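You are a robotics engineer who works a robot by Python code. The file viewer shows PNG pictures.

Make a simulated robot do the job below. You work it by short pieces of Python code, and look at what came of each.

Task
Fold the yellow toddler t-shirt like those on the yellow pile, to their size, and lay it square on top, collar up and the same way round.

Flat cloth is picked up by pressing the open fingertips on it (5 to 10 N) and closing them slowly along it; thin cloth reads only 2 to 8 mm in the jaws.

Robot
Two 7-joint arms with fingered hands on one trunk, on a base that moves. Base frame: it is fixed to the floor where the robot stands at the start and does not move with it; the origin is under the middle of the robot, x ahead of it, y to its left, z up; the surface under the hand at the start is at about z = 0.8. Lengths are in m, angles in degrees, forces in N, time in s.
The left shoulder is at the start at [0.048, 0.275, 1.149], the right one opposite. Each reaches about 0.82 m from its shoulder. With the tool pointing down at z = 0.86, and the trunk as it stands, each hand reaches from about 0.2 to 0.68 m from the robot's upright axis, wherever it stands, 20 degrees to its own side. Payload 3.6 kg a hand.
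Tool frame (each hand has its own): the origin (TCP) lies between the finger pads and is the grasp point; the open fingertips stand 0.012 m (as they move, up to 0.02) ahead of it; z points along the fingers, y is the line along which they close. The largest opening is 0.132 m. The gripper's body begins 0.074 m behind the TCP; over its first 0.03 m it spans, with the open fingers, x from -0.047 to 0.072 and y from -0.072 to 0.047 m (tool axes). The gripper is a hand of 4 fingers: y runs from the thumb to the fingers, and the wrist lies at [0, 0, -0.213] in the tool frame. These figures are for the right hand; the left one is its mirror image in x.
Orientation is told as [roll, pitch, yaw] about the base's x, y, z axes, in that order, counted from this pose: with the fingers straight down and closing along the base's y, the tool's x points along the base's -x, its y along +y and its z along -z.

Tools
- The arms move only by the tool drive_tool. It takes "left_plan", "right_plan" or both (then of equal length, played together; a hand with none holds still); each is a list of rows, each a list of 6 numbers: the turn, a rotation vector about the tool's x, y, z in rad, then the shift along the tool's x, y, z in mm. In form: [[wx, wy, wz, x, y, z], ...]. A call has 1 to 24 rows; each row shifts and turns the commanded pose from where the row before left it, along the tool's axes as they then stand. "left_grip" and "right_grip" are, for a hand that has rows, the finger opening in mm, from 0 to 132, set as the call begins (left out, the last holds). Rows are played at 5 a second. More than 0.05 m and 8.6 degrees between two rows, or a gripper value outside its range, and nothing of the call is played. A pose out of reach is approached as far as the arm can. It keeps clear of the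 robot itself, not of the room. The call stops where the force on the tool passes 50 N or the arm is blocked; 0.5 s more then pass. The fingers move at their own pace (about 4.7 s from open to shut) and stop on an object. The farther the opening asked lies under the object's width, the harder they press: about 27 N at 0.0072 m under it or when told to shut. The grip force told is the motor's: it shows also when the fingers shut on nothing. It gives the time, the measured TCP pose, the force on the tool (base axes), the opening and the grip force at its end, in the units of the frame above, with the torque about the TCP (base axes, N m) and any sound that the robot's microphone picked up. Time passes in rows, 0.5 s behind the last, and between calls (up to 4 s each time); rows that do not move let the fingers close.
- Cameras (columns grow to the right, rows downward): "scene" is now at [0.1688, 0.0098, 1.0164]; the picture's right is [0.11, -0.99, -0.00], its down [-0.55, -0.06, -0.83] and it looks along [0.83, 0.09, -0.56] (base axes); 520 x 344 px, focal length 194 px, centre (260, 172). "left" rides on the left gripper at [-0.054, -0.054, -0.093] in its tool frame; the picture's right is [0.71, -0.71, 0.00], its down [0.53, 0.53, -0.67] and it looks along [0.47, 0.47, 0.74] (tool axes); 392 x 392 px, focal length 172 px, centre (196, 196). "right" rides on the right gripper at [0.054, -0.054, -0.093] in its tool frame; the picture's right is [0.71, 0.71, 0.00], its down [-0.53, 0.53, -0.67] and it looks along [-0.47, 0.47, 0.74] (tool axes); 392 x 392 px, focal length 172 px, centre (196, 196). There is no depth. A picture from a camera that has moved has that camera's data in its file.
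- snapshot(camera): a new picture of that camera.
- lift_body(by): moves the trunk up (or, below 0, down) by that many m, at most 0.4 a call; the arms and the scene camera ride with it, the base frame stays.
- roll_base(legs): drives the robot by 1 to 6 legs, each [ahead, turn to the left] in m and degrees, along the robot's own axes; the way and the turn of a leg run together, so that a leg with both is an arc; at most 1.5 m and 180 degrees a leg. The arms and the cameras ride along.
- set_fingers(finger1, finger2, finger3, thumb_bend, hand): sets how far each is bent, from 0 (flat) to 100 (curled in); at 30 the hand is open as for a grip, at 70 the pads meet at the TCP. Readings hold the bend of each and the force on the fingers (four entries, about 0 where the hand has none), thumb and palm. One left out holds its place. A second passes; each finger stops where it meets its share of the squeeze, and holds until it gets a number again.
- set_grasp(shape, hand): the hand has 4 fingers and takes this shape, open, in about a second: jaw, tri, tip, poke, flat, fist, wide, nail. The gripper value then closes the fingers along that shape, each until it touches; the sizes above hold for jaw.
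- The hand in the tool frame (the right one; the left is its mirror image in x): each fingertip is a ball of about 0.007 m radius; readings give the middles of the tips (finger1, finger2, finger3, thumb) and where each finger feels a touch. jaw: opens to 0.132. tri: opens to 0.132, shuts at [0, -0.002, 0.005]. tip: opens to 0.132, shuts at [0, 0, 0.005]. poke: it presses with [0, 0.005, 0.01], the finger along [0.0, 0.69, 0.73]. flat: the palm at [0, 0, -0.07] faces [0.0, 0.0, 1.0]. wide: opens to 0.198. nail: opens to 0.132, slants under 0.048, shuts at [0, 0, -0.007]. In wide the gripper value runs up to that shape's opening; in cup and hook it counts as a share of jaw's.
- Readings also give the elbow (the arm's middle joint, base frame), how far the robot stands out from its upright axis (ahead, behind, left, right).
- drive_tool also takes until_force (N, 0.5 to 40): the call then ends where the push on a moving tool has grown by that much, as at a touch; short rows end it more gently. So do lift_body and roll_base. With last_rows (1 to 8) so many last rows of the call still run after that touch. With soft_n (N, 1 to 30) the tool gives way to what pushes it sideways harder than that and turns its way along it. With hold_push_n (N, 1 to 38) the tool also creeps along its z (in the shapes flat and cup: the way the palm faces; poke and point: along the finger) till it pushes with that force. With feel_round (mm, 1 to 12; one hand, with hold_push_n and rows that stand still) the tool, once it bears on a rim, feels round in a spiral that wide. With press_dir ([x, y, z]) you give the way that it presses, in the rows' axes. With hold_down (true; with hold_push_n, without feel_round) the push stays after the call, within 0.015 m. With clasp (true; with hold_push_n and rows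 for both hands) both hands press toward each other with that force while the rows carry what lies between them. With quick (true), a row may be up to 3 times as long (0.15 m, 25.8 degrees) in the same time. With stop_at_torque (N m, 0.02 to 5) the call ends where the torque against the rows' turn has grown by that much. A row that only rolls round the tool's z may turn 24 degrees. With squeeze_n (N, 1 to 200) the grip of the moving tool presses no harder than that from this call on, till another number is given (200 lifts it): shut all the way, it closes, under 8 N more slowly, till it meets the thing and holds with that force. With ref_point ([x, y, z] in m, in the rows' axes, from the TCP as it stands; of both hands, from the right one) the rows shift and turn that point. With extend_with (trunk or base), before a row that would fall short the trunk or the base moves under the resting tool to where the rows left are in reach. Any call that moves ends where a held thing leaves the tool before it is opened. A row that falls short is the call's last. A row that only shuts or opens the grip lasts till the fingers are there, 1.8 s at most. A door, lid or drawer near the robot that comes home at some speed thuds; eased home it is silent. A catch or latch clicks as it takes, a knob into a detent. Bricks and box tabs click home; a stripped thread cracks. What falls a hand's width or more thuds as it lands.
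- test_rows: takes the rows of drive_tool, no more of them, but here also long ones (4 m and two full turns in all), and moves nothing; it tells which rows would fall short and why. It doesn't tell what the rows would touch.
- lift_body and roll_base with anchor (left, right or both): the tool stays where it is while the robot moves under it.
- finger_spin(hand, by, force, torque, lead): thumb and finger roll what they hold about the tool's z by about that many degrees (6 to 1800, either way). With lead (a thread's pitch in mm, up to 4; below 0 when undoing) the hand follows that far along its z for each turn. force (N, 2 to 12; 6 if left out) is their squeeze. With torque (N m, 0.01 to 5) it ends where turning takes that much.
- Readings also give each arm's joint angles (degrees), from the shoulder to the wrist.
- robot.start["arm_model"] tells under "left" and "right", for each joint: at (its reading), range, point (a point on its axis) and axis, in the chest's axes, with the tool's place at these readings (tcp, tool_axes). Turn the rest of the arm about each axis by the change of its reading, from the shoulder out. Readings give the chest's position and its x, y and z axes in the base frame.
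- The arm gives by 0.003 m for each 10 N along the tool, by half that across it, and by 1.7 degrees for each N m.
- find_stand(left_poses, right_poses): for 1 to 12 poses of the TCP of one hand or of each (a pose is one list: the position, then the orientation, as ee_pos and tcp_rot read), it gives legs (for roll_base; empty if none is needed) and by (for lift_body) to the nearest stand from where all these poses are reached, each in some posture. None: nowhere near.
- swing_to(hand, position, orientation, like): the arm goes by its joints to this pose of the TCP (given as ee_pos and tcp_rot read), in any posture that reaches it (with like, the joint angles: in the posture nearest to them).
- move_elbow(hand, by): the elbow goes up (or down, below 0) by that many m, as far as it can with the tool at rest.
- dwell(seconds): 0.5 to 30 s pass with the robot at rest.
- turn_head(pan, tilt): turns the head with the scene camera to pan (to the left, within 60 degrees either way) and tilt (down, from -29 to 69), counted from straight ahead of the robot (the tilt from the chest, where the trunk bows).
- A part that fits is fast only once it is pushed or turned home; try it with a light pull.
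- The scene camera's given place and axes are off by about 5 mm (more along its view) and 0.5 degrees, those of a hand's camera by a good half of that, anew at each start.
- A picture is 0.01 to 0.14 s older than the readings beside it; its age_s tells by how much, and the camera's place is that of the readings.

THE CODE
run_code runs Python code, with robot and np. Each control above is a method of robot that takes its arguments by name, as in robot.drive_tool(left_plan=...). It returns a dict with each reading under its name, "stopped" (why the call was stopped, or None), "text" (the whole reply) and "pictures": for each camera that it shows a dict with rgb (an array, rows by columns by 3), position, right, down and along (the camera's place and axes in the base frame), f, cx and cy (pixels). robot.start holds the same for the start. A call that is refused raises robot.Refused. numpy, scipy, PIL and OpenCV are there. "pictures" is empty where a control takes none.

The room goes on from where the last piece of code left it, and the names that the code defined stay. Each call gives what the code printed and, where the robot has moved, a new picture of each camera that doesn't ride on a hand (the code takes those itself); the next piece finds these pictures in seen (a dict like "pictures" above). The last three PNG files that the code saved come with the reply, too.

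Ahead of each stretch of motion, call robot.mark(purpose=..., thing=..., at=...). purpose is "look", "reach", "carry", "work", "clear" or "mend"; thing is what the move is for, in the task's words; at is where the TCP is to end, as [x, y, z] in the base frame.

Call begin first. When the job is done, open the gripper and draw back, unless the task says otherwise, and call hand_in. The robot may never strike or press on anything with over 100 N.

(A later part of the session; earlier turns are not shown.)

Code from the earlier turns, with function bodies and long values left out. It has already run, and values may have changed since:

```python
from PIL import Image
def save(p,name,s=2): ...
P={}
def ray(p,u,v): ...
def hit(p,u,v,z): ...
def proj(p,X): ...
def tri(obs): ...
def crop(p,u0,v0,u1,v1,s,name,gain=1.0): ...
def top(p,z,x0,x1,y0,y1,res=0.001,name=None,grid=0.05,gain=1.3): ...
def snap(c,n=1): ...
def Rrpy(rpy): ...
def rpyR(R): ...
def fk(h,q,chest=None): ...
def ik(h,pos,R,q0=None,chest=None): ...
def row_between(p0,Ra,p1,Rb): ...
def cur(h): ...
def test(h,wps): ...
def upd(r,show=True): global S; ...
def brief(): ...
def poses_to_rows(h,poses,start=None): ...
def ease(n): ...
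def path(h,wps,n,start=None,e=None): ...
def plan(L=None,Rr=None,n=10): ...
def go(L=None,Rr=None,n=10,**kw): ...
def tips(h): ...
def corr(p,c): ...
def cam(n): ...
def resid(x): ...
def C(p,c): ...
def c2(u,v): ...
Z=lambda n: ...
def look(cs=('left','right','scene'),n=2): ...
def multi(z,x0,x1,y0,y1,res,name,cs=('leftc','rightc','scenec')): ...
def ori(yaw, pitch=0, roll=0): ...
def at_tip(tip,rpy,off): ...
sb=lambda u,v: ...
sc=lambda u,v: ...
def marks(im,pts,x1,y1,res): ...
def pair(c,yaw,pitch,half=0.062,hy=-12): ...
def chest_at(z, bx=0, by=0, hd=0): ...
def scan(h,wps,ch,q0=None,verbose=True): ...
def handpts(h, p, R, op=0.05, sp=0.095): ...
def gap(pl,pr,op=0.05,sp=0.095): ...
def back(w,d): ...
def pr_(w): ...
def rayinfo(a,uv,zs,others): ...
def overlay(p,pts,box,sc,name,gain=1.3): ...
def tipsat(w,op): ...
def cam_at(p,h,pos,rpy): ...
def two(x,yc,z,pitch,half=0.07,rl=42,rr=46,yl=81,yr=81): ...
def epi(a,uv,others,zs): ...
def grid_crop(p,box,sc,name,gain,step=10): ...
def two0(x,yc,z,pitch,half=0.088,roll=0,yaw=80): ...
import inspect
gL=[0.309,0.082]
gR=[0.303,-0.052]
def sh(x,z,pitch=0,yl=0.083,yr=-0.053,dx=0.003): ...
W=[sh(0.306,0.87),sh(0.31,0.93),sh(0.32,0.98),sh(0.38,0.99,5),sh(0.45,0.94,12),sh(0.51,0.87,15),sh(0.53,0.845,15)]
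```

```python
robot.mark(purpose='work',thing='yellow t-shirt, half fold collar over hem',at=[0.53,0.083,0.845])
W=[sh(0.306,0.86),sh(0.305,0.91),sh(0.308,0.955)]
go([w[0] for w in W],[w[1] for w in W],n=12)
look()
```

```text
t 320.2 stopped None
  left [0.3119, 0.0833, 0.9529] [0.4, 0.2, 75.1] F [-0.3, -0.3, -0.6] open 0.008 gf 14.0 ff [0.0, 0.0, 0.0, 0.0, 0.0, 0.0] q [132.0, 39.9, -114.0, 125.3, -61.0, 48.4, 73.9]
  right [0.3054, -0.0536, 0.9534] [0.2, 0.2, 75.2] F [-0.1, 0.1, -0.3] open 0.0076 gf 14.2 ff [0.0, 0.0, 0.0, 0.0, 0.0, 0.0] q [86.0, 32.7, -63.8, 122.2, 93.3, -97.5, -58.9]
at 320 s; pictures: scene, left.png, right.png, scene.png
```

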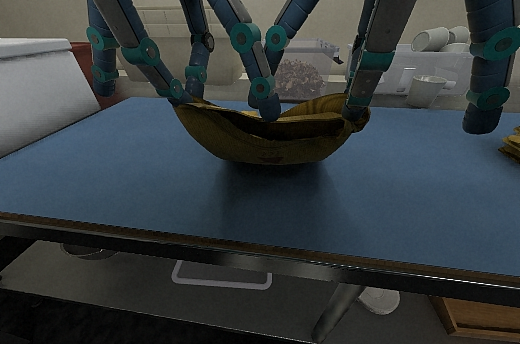

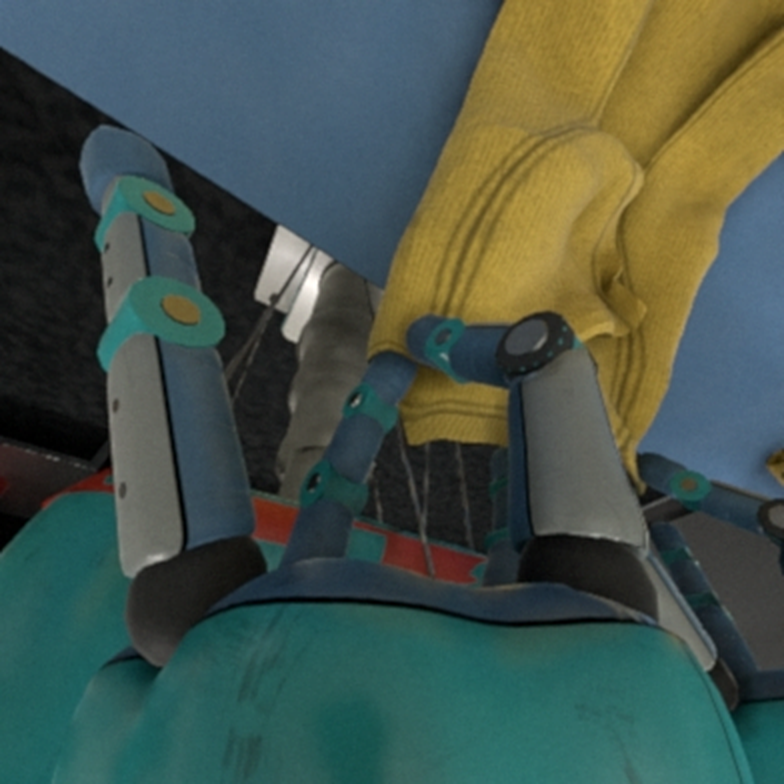

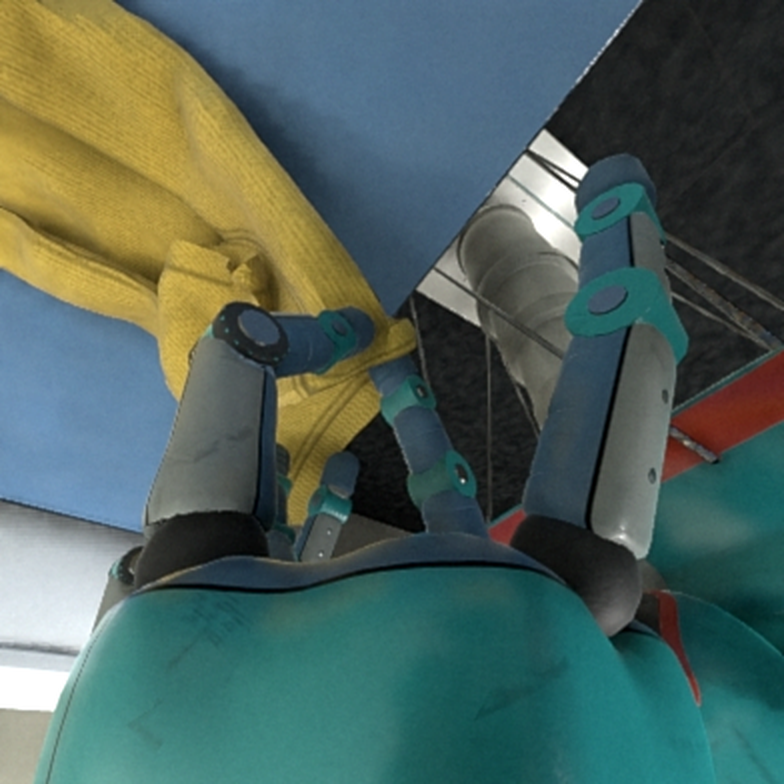

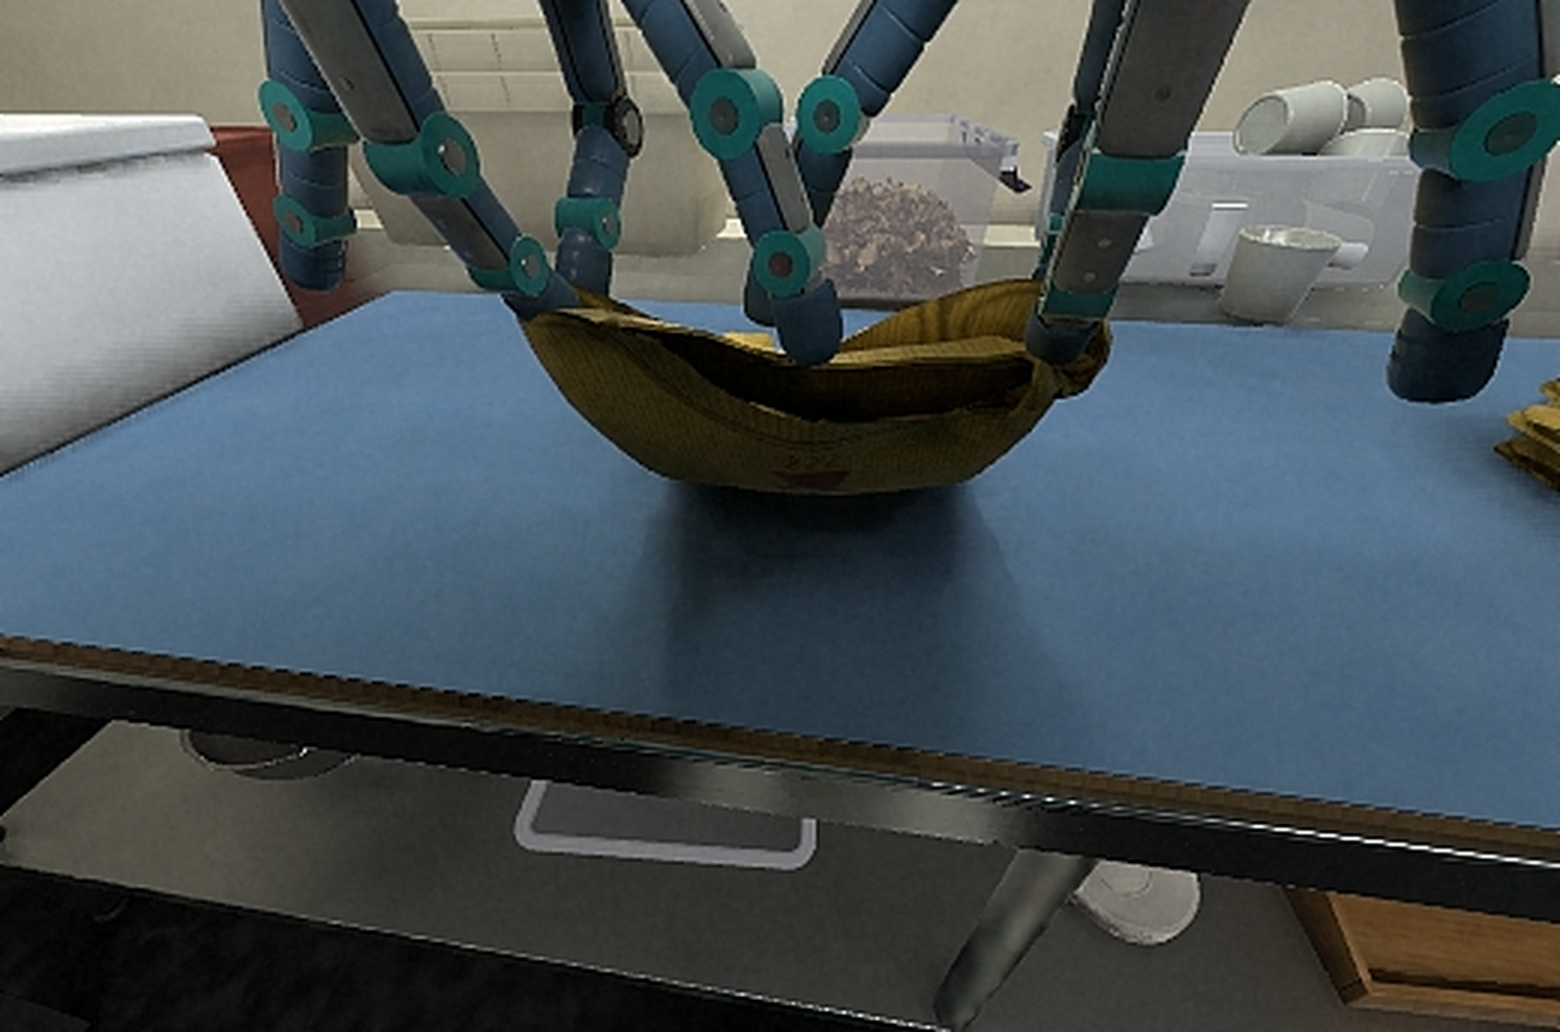

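```python
W=[sh(0.312,0.982,0,0.084,-0.054),sh(0.36,0.988,3,0.085,-0.055),sh(0.41,0.975,7,0.085,-0.055),sh(0.45,0.95,8,0.085,-0.055)]
go([w[0] for w in W],[w[1] for w in W],n=16)
look()
```

```text
t 324.5 stopped None
  left [0.4527, 0.0851, 0.9501] [7.4, 2.1, 74.8] F [-0.7, -0.3, -0.5] open 0.008 gf 13.4 ff [0.0, 0.0, 0.0, 0.1, 0.0, 0.1] q [116.8, 35.8, -110.6, 88.2, -50.5, 67.9, 42.9]
  right [0.4464, -0.0544, 0.9508] [7.7, 2.1, 75.0] F [0.0, 0.1, -0.1] open 0.0076 gf 14.4 ff [0.0, 0.0, 0.0, 0.0, 0.1, 0.0] q [87.9, 30.2, -66.1, 85.5, 96.7, -98.4, -91.5]
at 325 s; pictures: scene, left.png, right.png, scene.png
```

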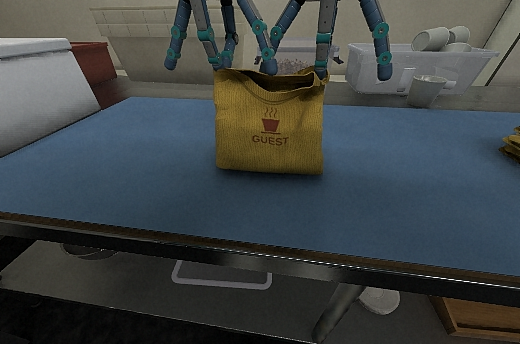

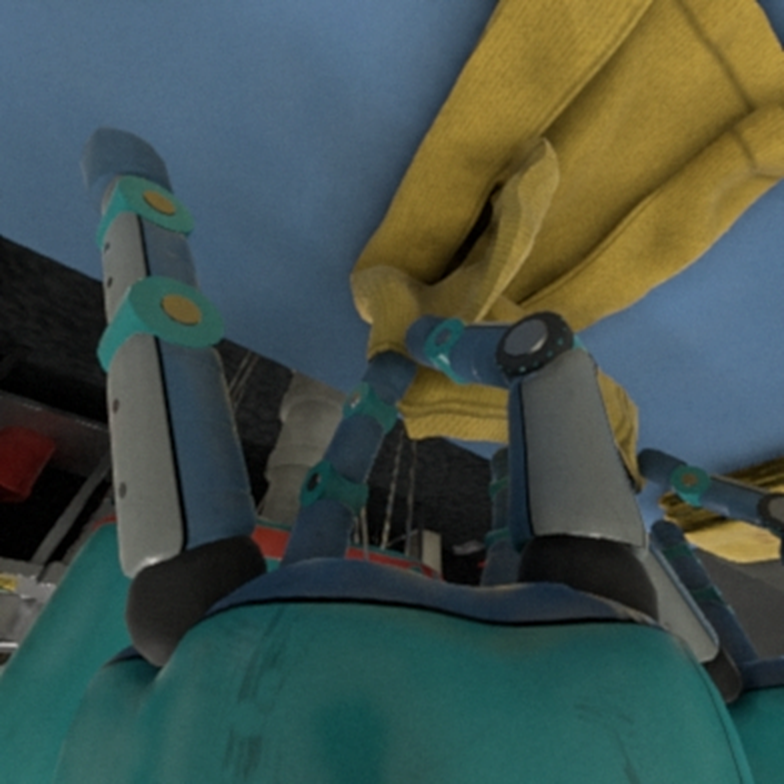

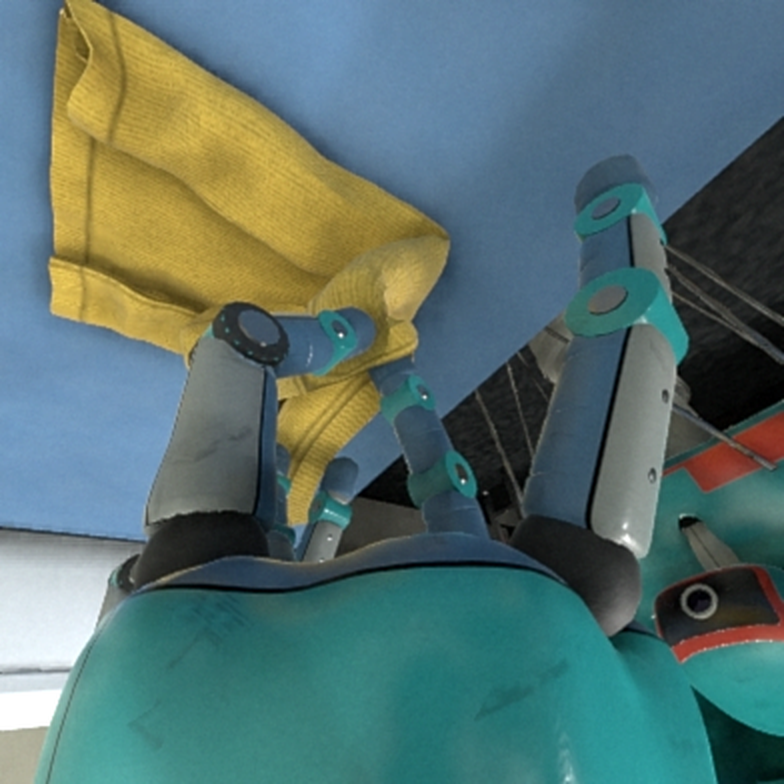

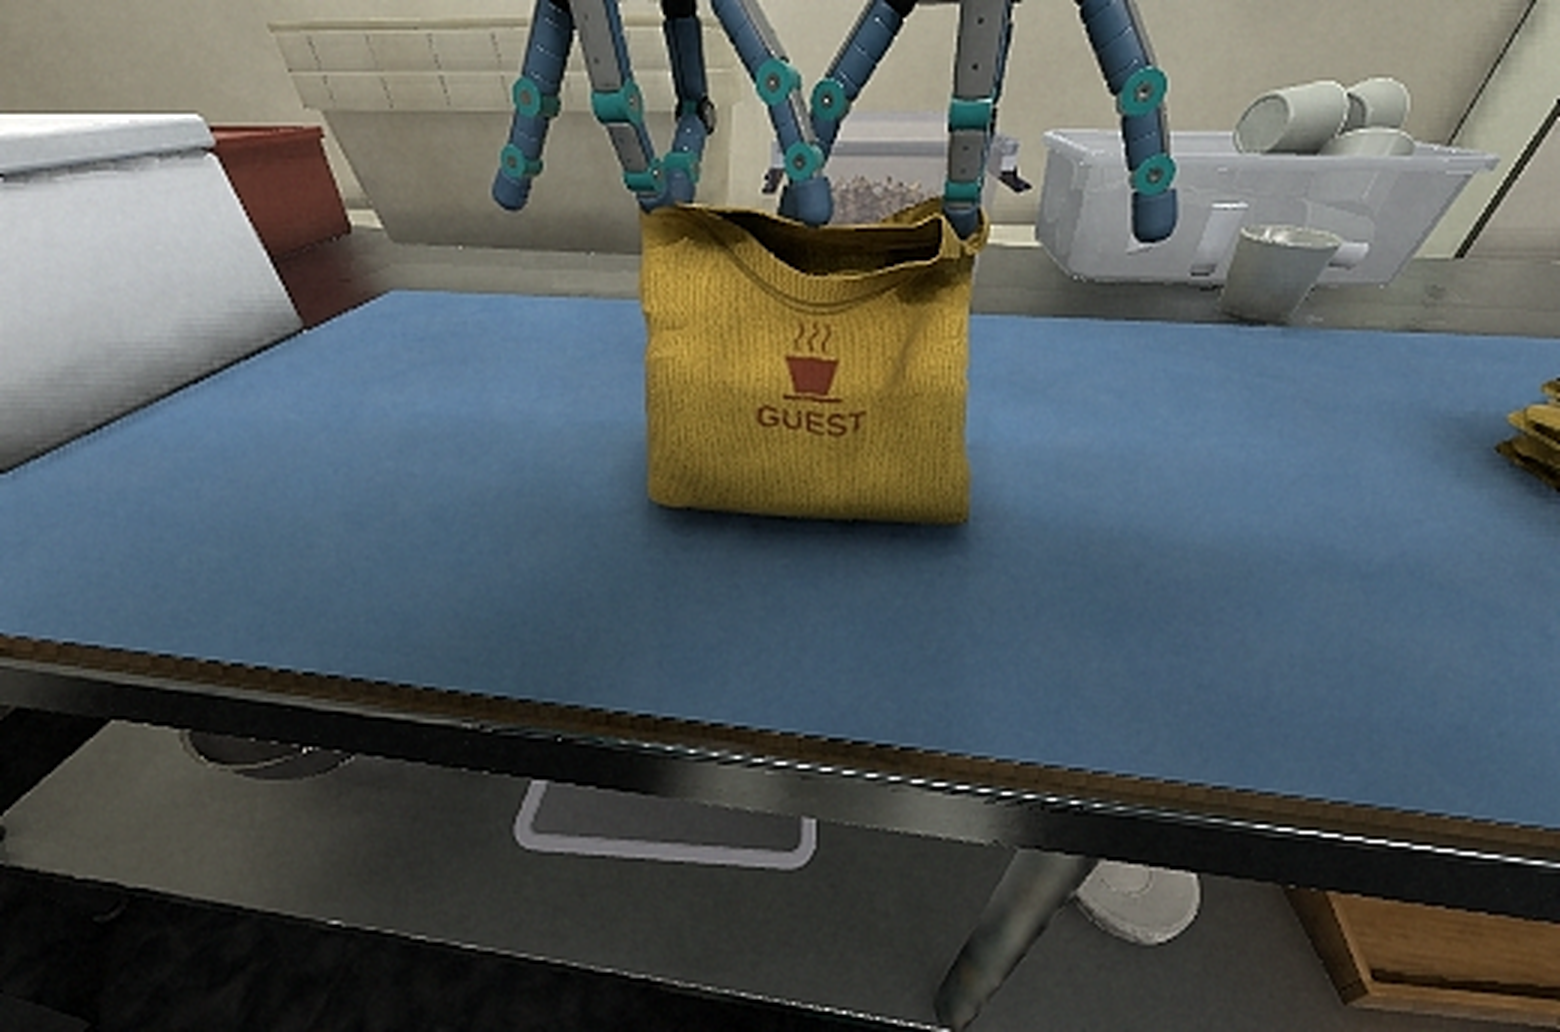

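```python
a=top(P['leftc'],0.816,0.36,0.64,-0.12,0.15,0.0005,None,grid=0.02)
b=top(P['rightc'],0.816,0.36,0.64,-0.12,0.15,0.0005,None,grid=0.02)
Image.fromarray(np.hstack([a,b])).save('t1.png')
for z in (0.93,0.91,0.89,0.87,0.85,0.83):
    w=hit(P['leftc'],272,70,z); print(z,np.round(w,3),np.round(proj(P['rightc'],w)*2))
for u,v in ((650,505),(968,522)): print(hit(P['scenec'],u/3,v/3,0.816))
crop(P['leftc'],(160,40,340,220),5,'c1.png') if len(inspect.signature(crop).parameters)==4 else None
```

```text
0.93 [0.524 0.084 0.93 ] [122. 477.]
0.91 [0.523 0.077 0.91 ] [140. 439.]
0.89 [0.522 0.07  0.89 ] [156. 405.]
0.87 [0.521 0.063 0.87 ] [170. 374.]
0.85 [0.52  0.056 0.85 ] [184. 346.]
0.83 [0.52  0.048 0.83 ] [196. 320.]
[0.40012567 0.09490574 0.816     ]
[ 0.39659417 -0.07344433  0.816     ]
at 325 s; pictures: t1.png
```

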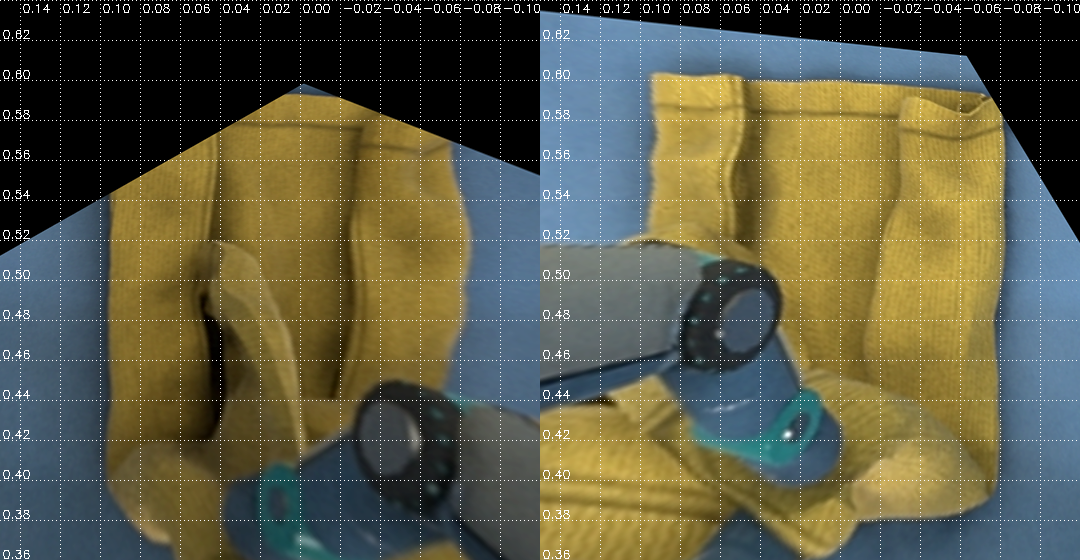

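```python
W=[sh(0.485,0.932,10,0.072,-0.068),sh(0.515,0.903,11,0.070,-0.070),sh(0.535,0.875,11,0.078,-0.062)]
print(robot.test_rows(**plan([w[0] for w in W]+[sh(0.553,0.848,10,0.08,-0.061)[0]],[w[1] for w in W]+[sh(0.553,0.848,10,0.08,-0.061)[1]],14))['text'][:200])
go([w[0] for w in W],[w[1] for w in W],n=12)
look()
```

```text
every row is in reach
left fingertips at the last pose, as now bent (base frame): [[0.577, 0.16, 0.844], [0.558, 0.079, 0.844], [0.536, 0.008, 0.848], [0.57, 0.076, 0.842]]
right fingertips at the las
t 327.4 stopped None
  left [0.5379, 0.078, 0.8748] [10.4, 3.0, 75.3] F [-0.3, -0.5, 0.2] open 0.008 gf 14.2 ff [0.1, 0.1, 0.0, 0.1, 0.1, 0.0] q [102.0, 20.2, -109.8, 51.9, -50.0, 77.0, 25.9]
  right [0.5325, -0.0619, 0.8741] [10.5, 2.6, 75.2] F [0.1, 0.1, -0.2] open 0.0076 gf 14.2 ff [0.0, 0.0, 0.1, 0.0, 0.0, 0.0] q [85.3, 18.2, -69.6, 51.4, 91.2, -95.2, -115.8]
at 328 s; pictures: scene, left.png, right.png, scene.png
```

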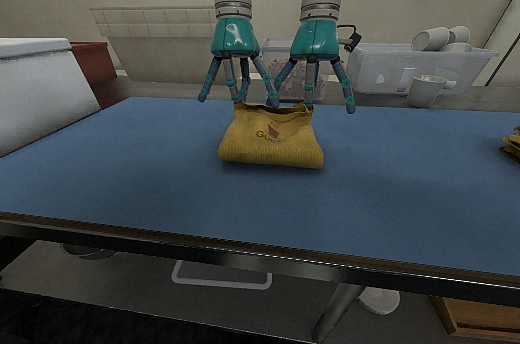

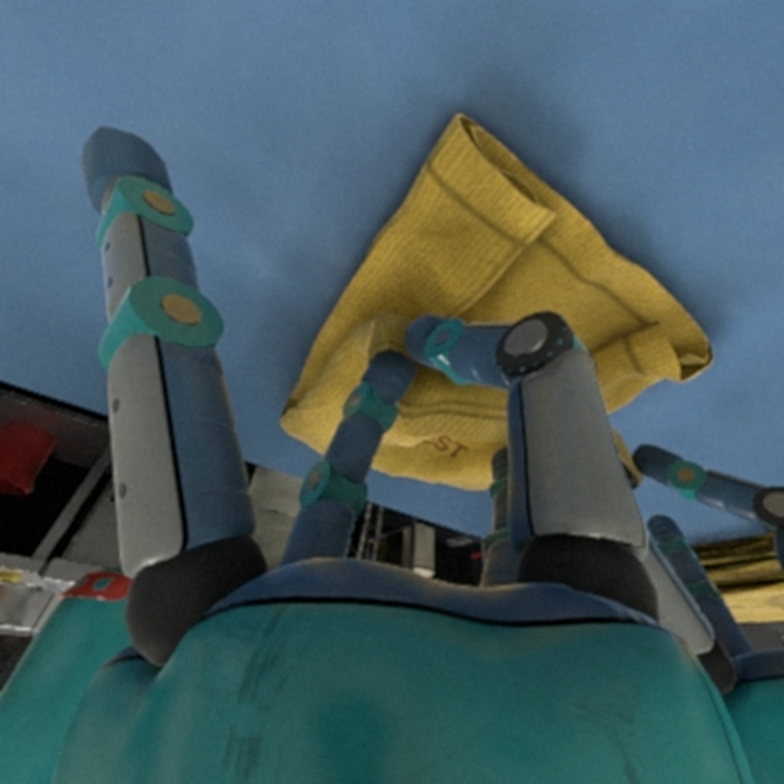

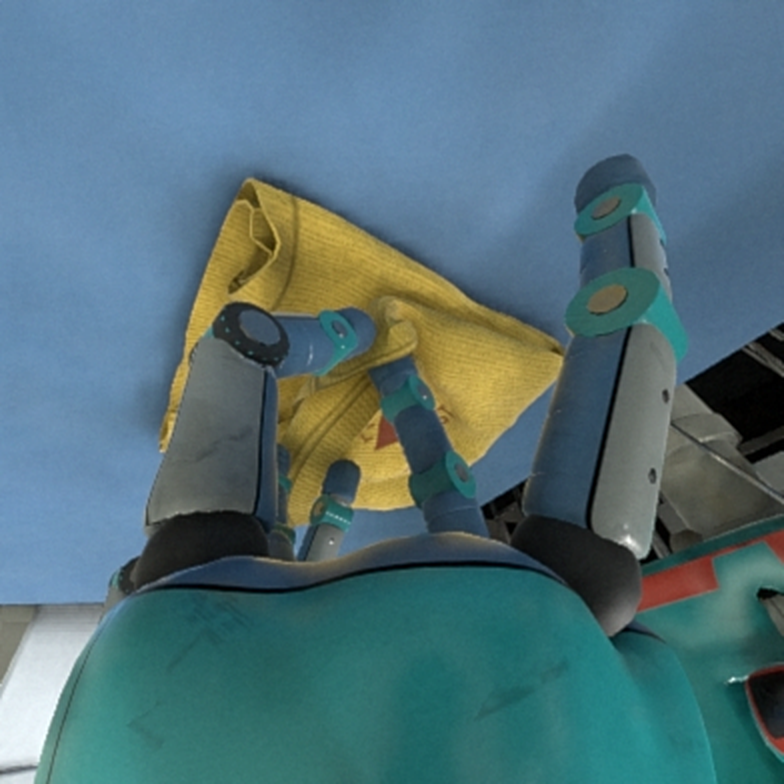

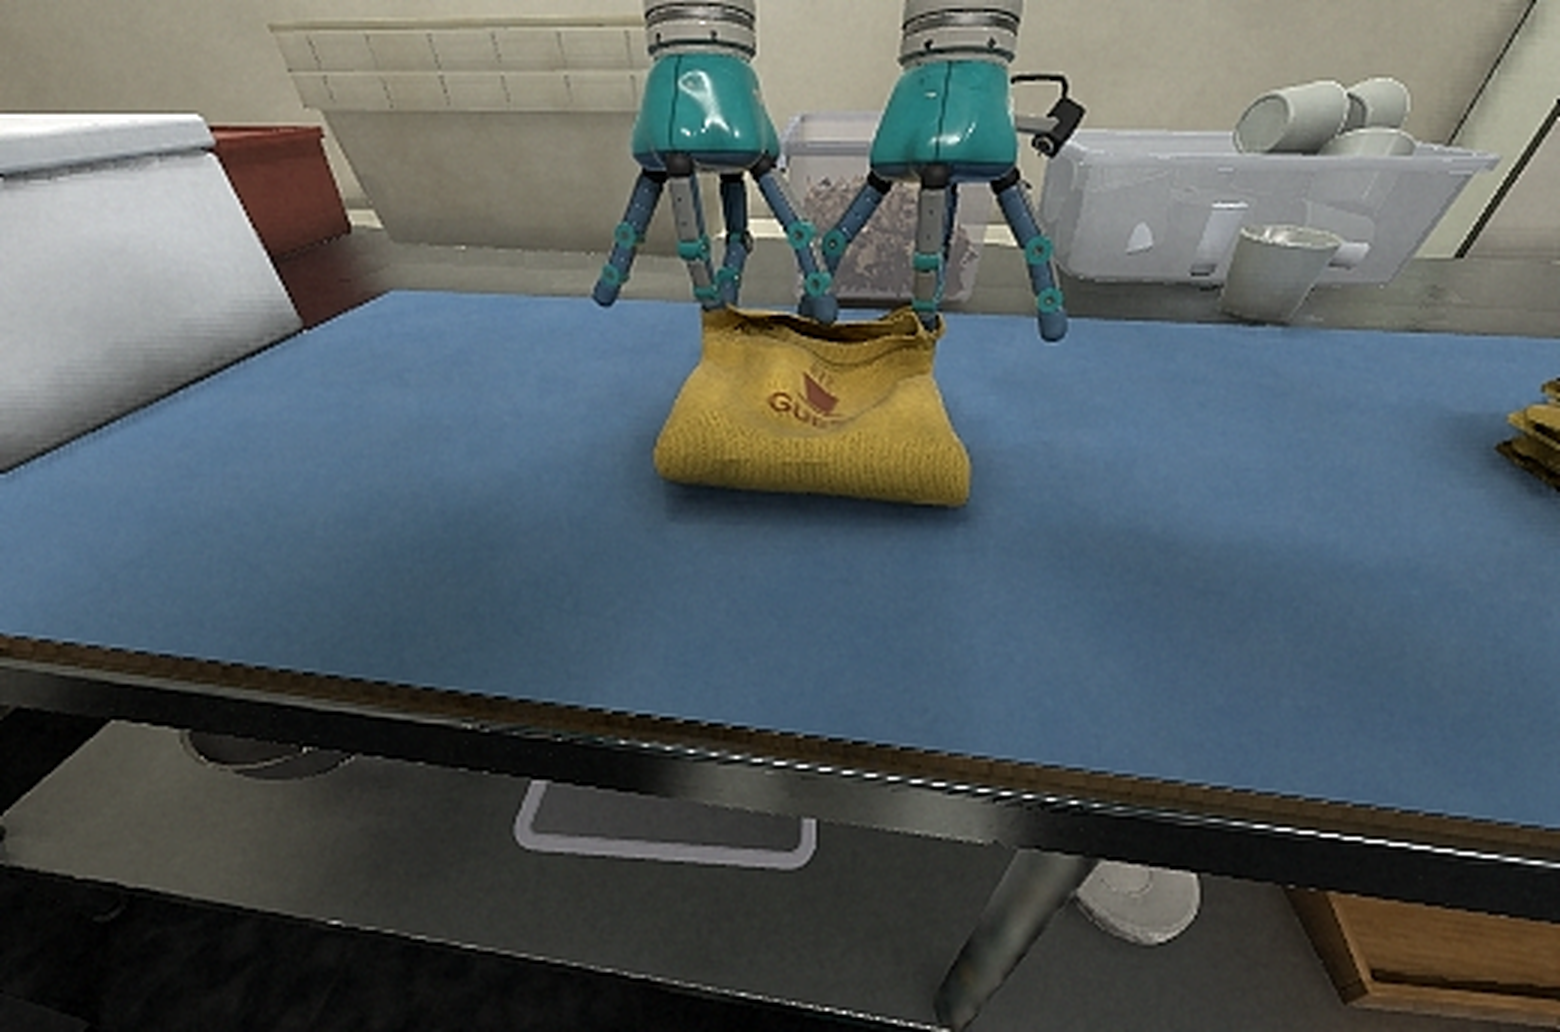

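```python
a=top(P['leftc'],0.818,0.36,0.64,-0.12,0.15,0.0005,None,grid=0.02)
b=top(P['rightc'],0.818,0.36,0.64,-0.12,0.15,0.0005,None,grid=0.02)
Image.fromarray(np.hstack([a,b])).save('t1.png')
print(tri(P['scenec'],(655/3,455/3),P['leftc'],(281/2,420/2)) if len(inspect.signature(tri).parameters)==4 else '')
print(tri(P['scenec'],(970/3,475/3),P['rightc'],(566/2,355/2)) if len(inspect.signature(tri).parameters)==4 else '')
for u,v in ((665,480),(820,496),(962,506)): print(hit(P['scenec'],u/3,v/3,0.816))
crop(P['scenec'],200,90,340,180,8,'c1.png',1.4)
```

```text
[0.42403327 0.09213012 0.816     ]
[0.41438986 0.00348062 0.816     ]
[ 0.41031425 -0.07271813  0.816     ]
at 328 s; pictures: t1.png, c1.png
```

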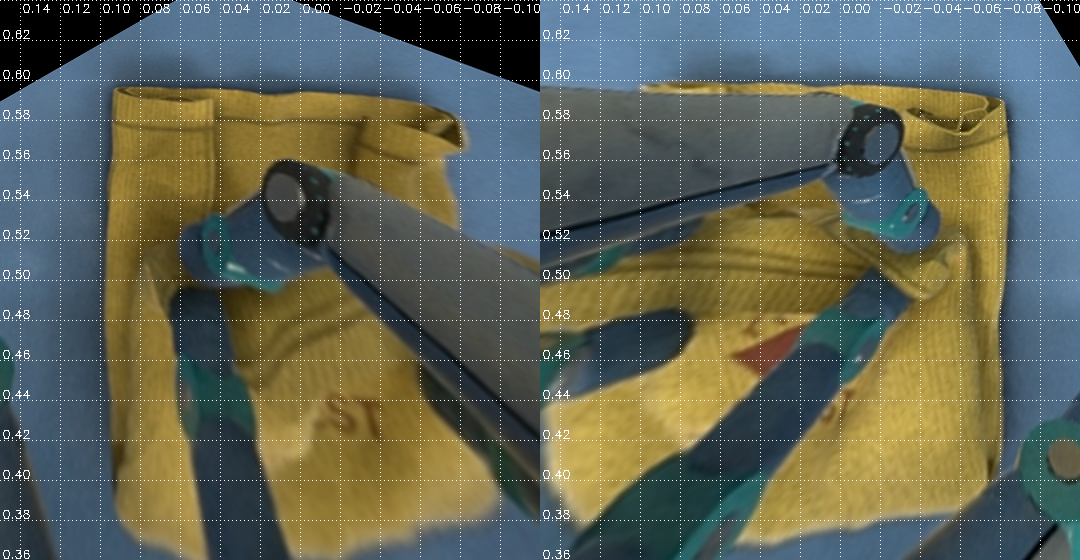

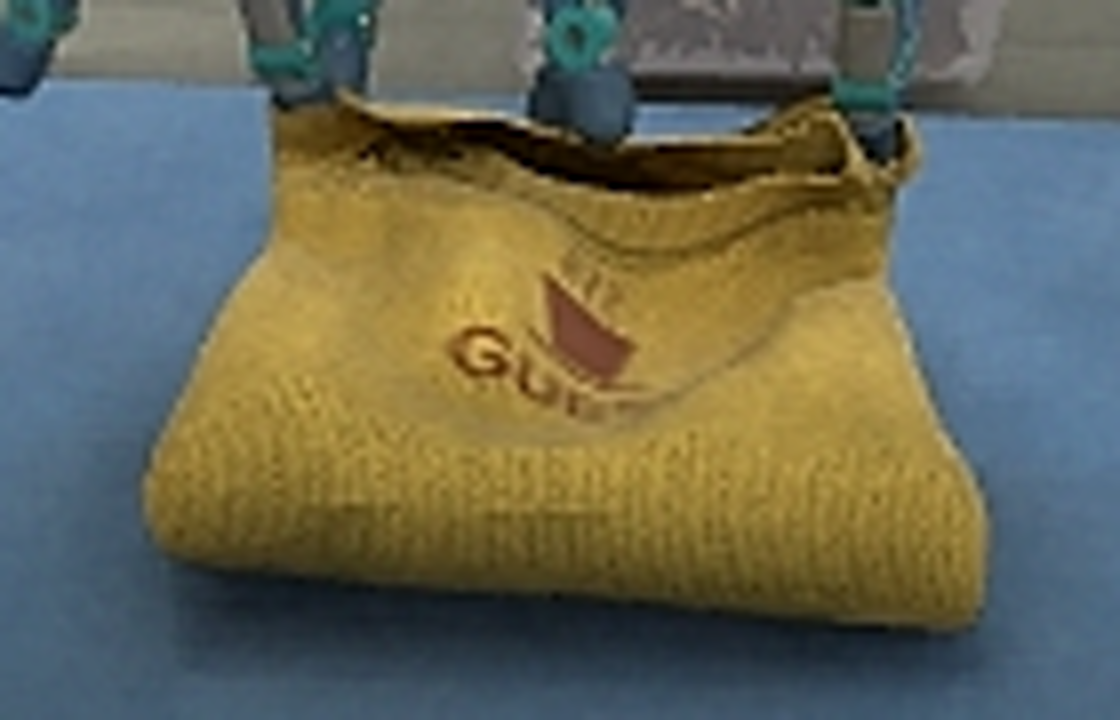

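```python
W=[sh(0.548,0.862,11,0.080,-0.061),sh(0.556,0.847,11,0.081,-0.061)]
go([w[0] for w in W],[w[1] for w in W],n=6)
look()
print(tri([(P['scenec'],655/3,455/3),(P['leftc'],281/2,420/2)]))
```

```text
t 329.4 stopped None
  left [0.5584, 0.0818, 0.8476] [11.1, 2.7, 75.3] F [-0.4, -0.7, -0.5] open 0.008 gf 13.6 ff [0.0, 0.0, 0.1, 0.1, 0.0, 0.1] q [96.8, 13.4, -109.9, 36.4, -50.4, 81.0, 18.9]
  right [0.5526, -0.061, 0.8475] [10.5, 2.6, 75.2] F [0.0, 0.3, 0.2] open 0.0076 gf 13.6 ff [0.0, 0.0, 0.0, 0.0, 0.0, 0.0] q [85.2, 11.8, -70.3, 37.0, 89.6, -93.1, -124.2]
(array([0.44892429, 0.10197922, 0.81650805]), [array([1. , 0.1]), array([-1.6, -0.1])])
at 331 s; pictures: scene, left.png, right.png, scene.png
```

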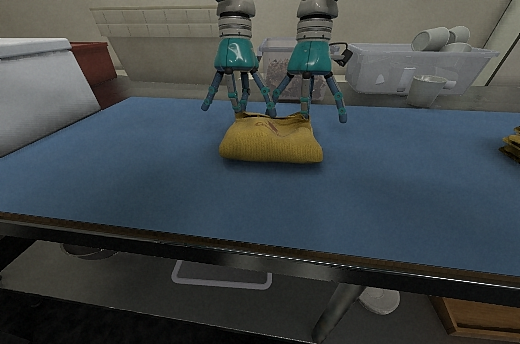

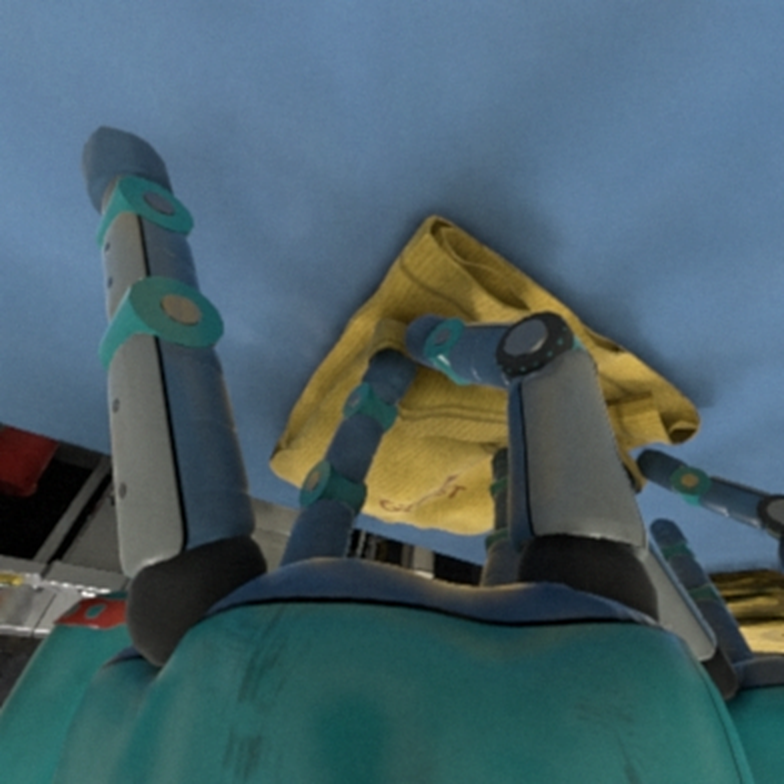

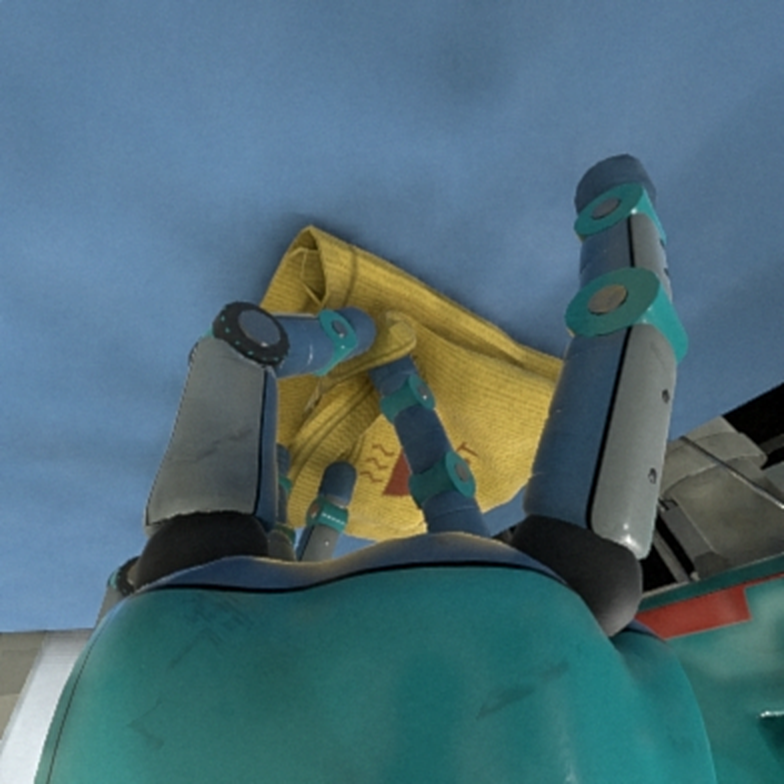

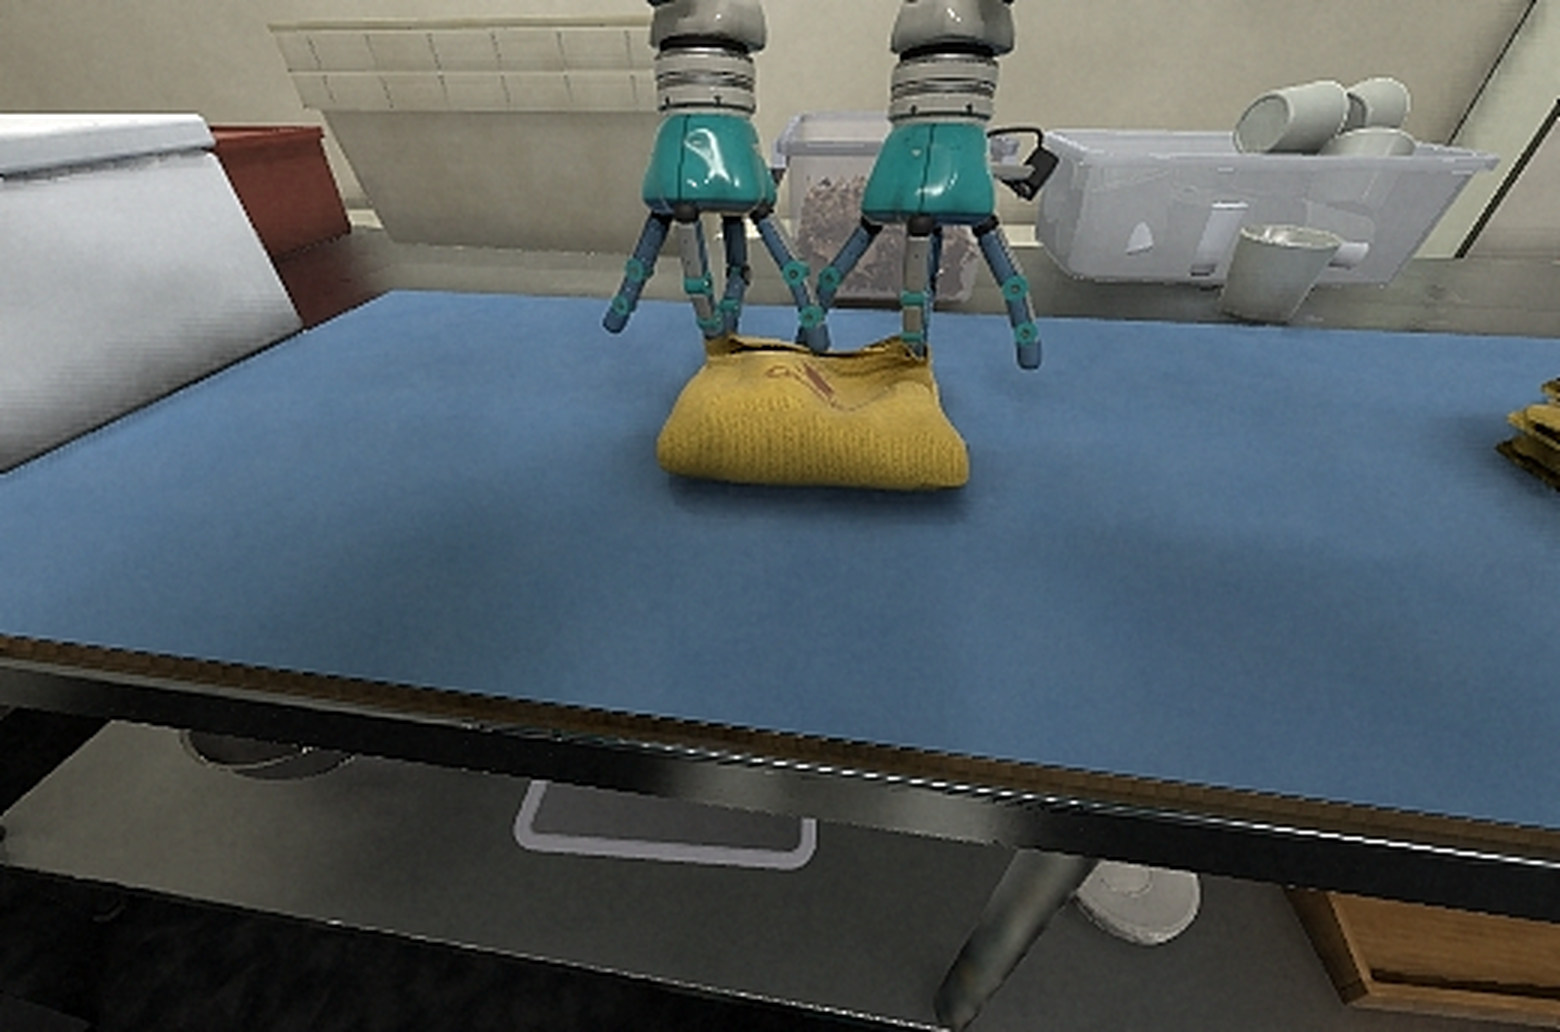

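```python
robot.mark(purpose='clear',thing='shoulders of the yellow t-shirt',at=[0.585,0.081,0.885])
W=[sh(0.566,0.847,7,0.081,-0.061),sh(0.578,0.853,3,0.081,-0.061),sh(0.584,0.888,0,0.081,-0.061)]
print(robot.test_rows(**plan([w[0] for w in W],[w[1] for w in W],14))['text'][:200])
W1=[sh(0.566,0.847,7,0.081,-0.061),sh(0.577,0.851,3,0.081,-0.061)]
go([w[0] for w in W1],[w[1] for w in W1],n=7,left_grip=36,right_grip=36)
go([W[-1][0]],[W[-1][1]],n=5)
look()
```

```text
every row is in reach
left fingertips at the last pose, as now bent (base frame): [[0.608, 0.161, 0.887], [0.59, 0.08, 0.884], [0.568, 0.008, 0.884], [0.603, 0.077, 0.884]]
right fingertips at the las
t 332.6 stopped None
  left [0.581, 0.0807, 0.8512] [3.1, 0.6, 75.0] F [-0.4, -0.2, -0.8] open 0.0352 gf 0.1 ff [0.1, 0.0, 0.0, 0.1, 0.0, 0.1] q [99.0, 15.8, -111.3, 42.6, -54.1, 72.3, 22.7]
  right [0.5742, -0.0611, 0.8507] [3.3, 1.1, 75.2] F [0.0, -0.1, 0.1] open 0.0376 gf 0.1 ff [0.0, 0.0, 0.1, 0.0, 0.0, 0.0] q [85.5, 13.6, -71.1, 41.3, 85.6, -88.1, -121.8]
t 334.1 stopped None
  left [0.5868, 0.0816, 0.8878] [-0.3, 0.1, 75.1] F [-0.2, -0.3, -0.5] open 0.0352 gf 0.0 ff [0.0, 0.1, 0.0, 0.0, 0.0, 0.1] q [103.5, 19.8, -110.9, 49.1, -55.0, 70.6, 25.7]
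  right [0.581, -0.0612, 0.8877] [-0.1, -0.1, 75.2] F [-0.1, -0.1, -0.1] open 0.0368 gf 0.0 ff [0.0, 0.0, 0.0, 0.0, 0.0, 0.1] q [88.7, 17.5, -72.1, 47.5, 86.9, -88.0, -118.3]
at 334 s; pictures: scene, left.png, right.png, scene.png
```

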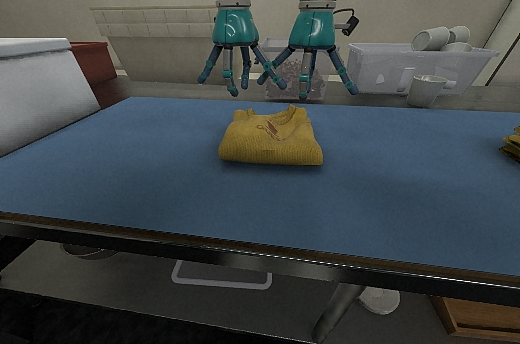

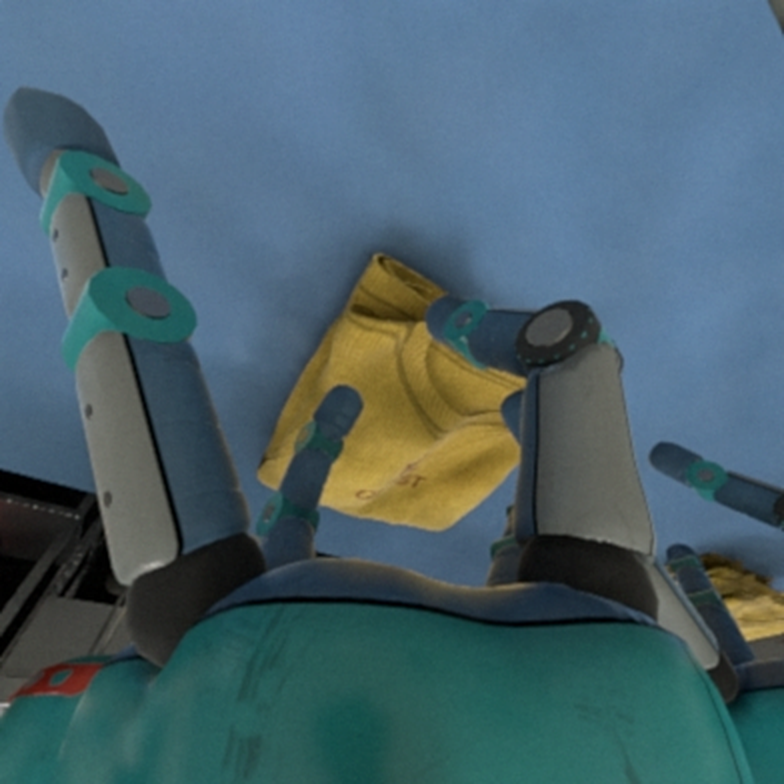

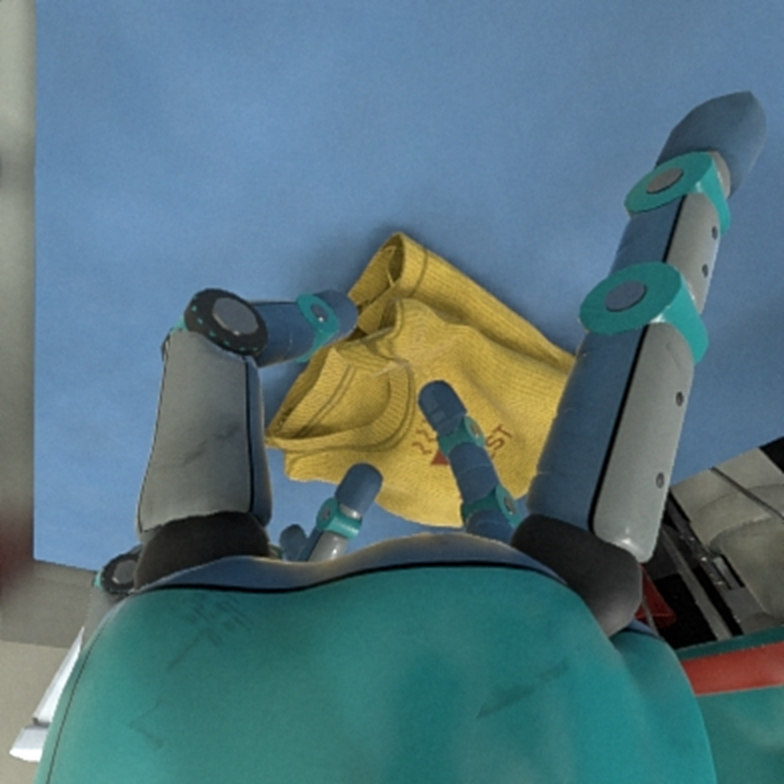

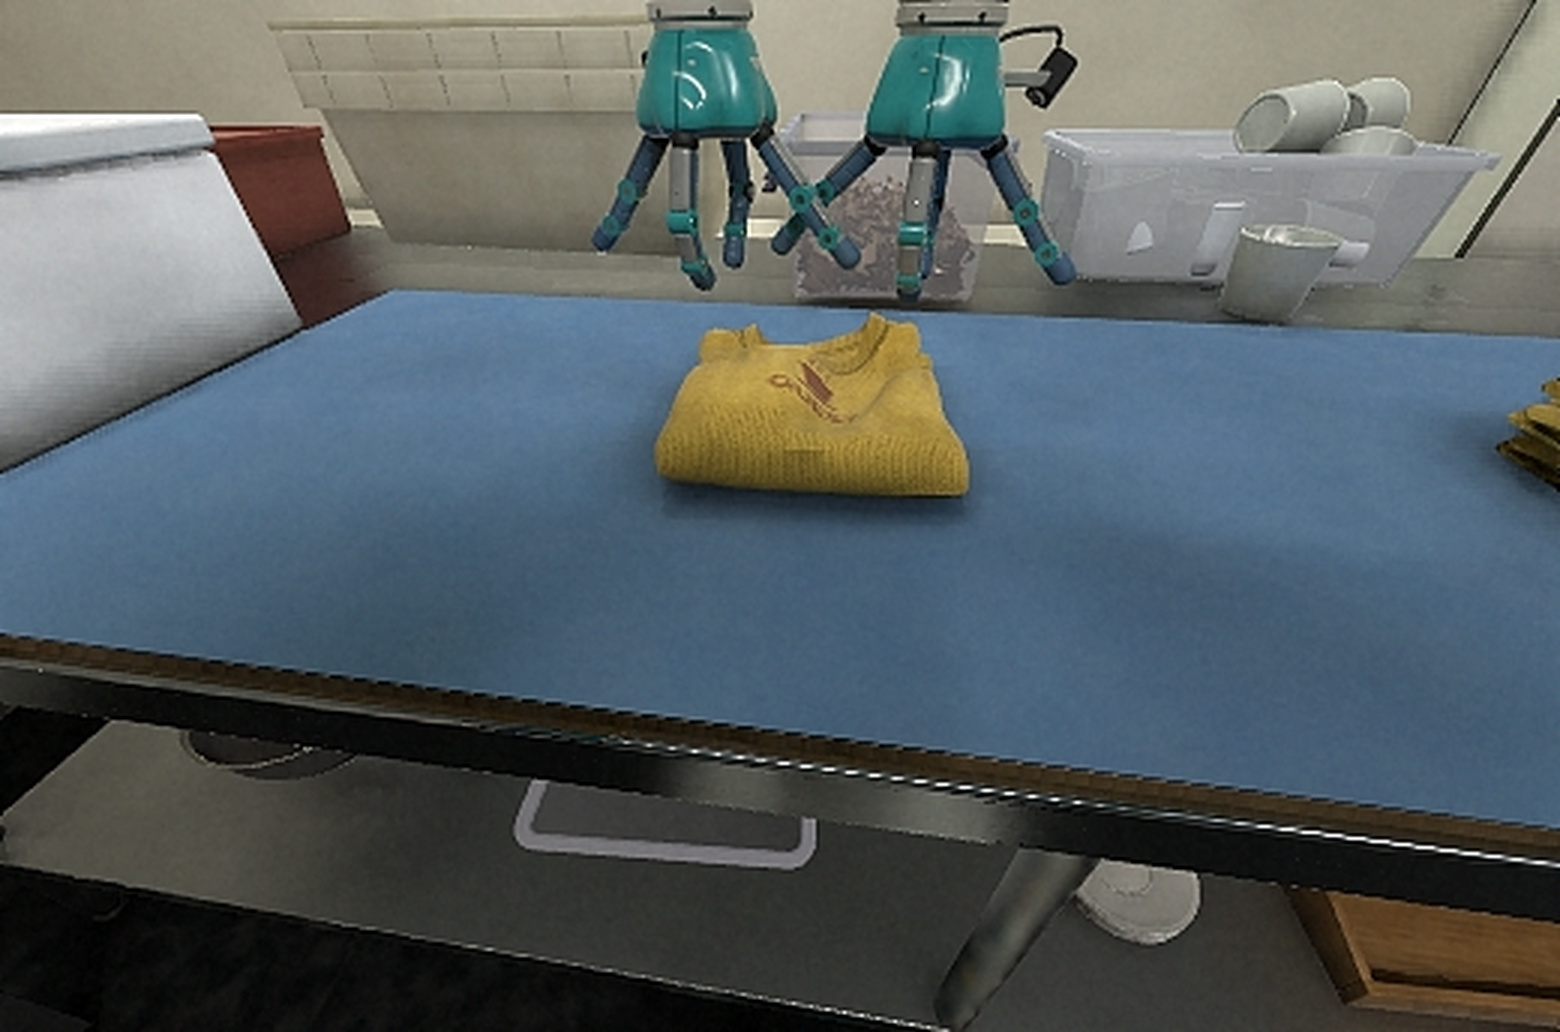

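```python
grid_crop(P['leftc'],120,110,290,280,6,'c1.png') if len(inspect.signature(grid_crop).parameters)>=7 else None
grid_crop(P['rightc'],120,105,300,280,6,'c2.png') if len(inspect.signature(grid_crop).parameters)>=7 else None
grid_crop(P['scenec'],205,95,335,175,9,'c3.png') if len(inspect.signature(grid_crop).parameters)>=7 else None
```

```text
at 334 s; pictures: none, as the robot has not moved
```

```python
grid_crop(P['leftc'],(120,110,290,280),6,'c1.png',1.4)
grid_crop(P['rightc'],(120,105,300,280),6,'c2.png',1.3)
grid_crop(P['scenec'],(205,95,335,175),9,'c3.png',1.5)
```

```text
at 334 s; pictures: c1.png, c2.png, c3.png
```

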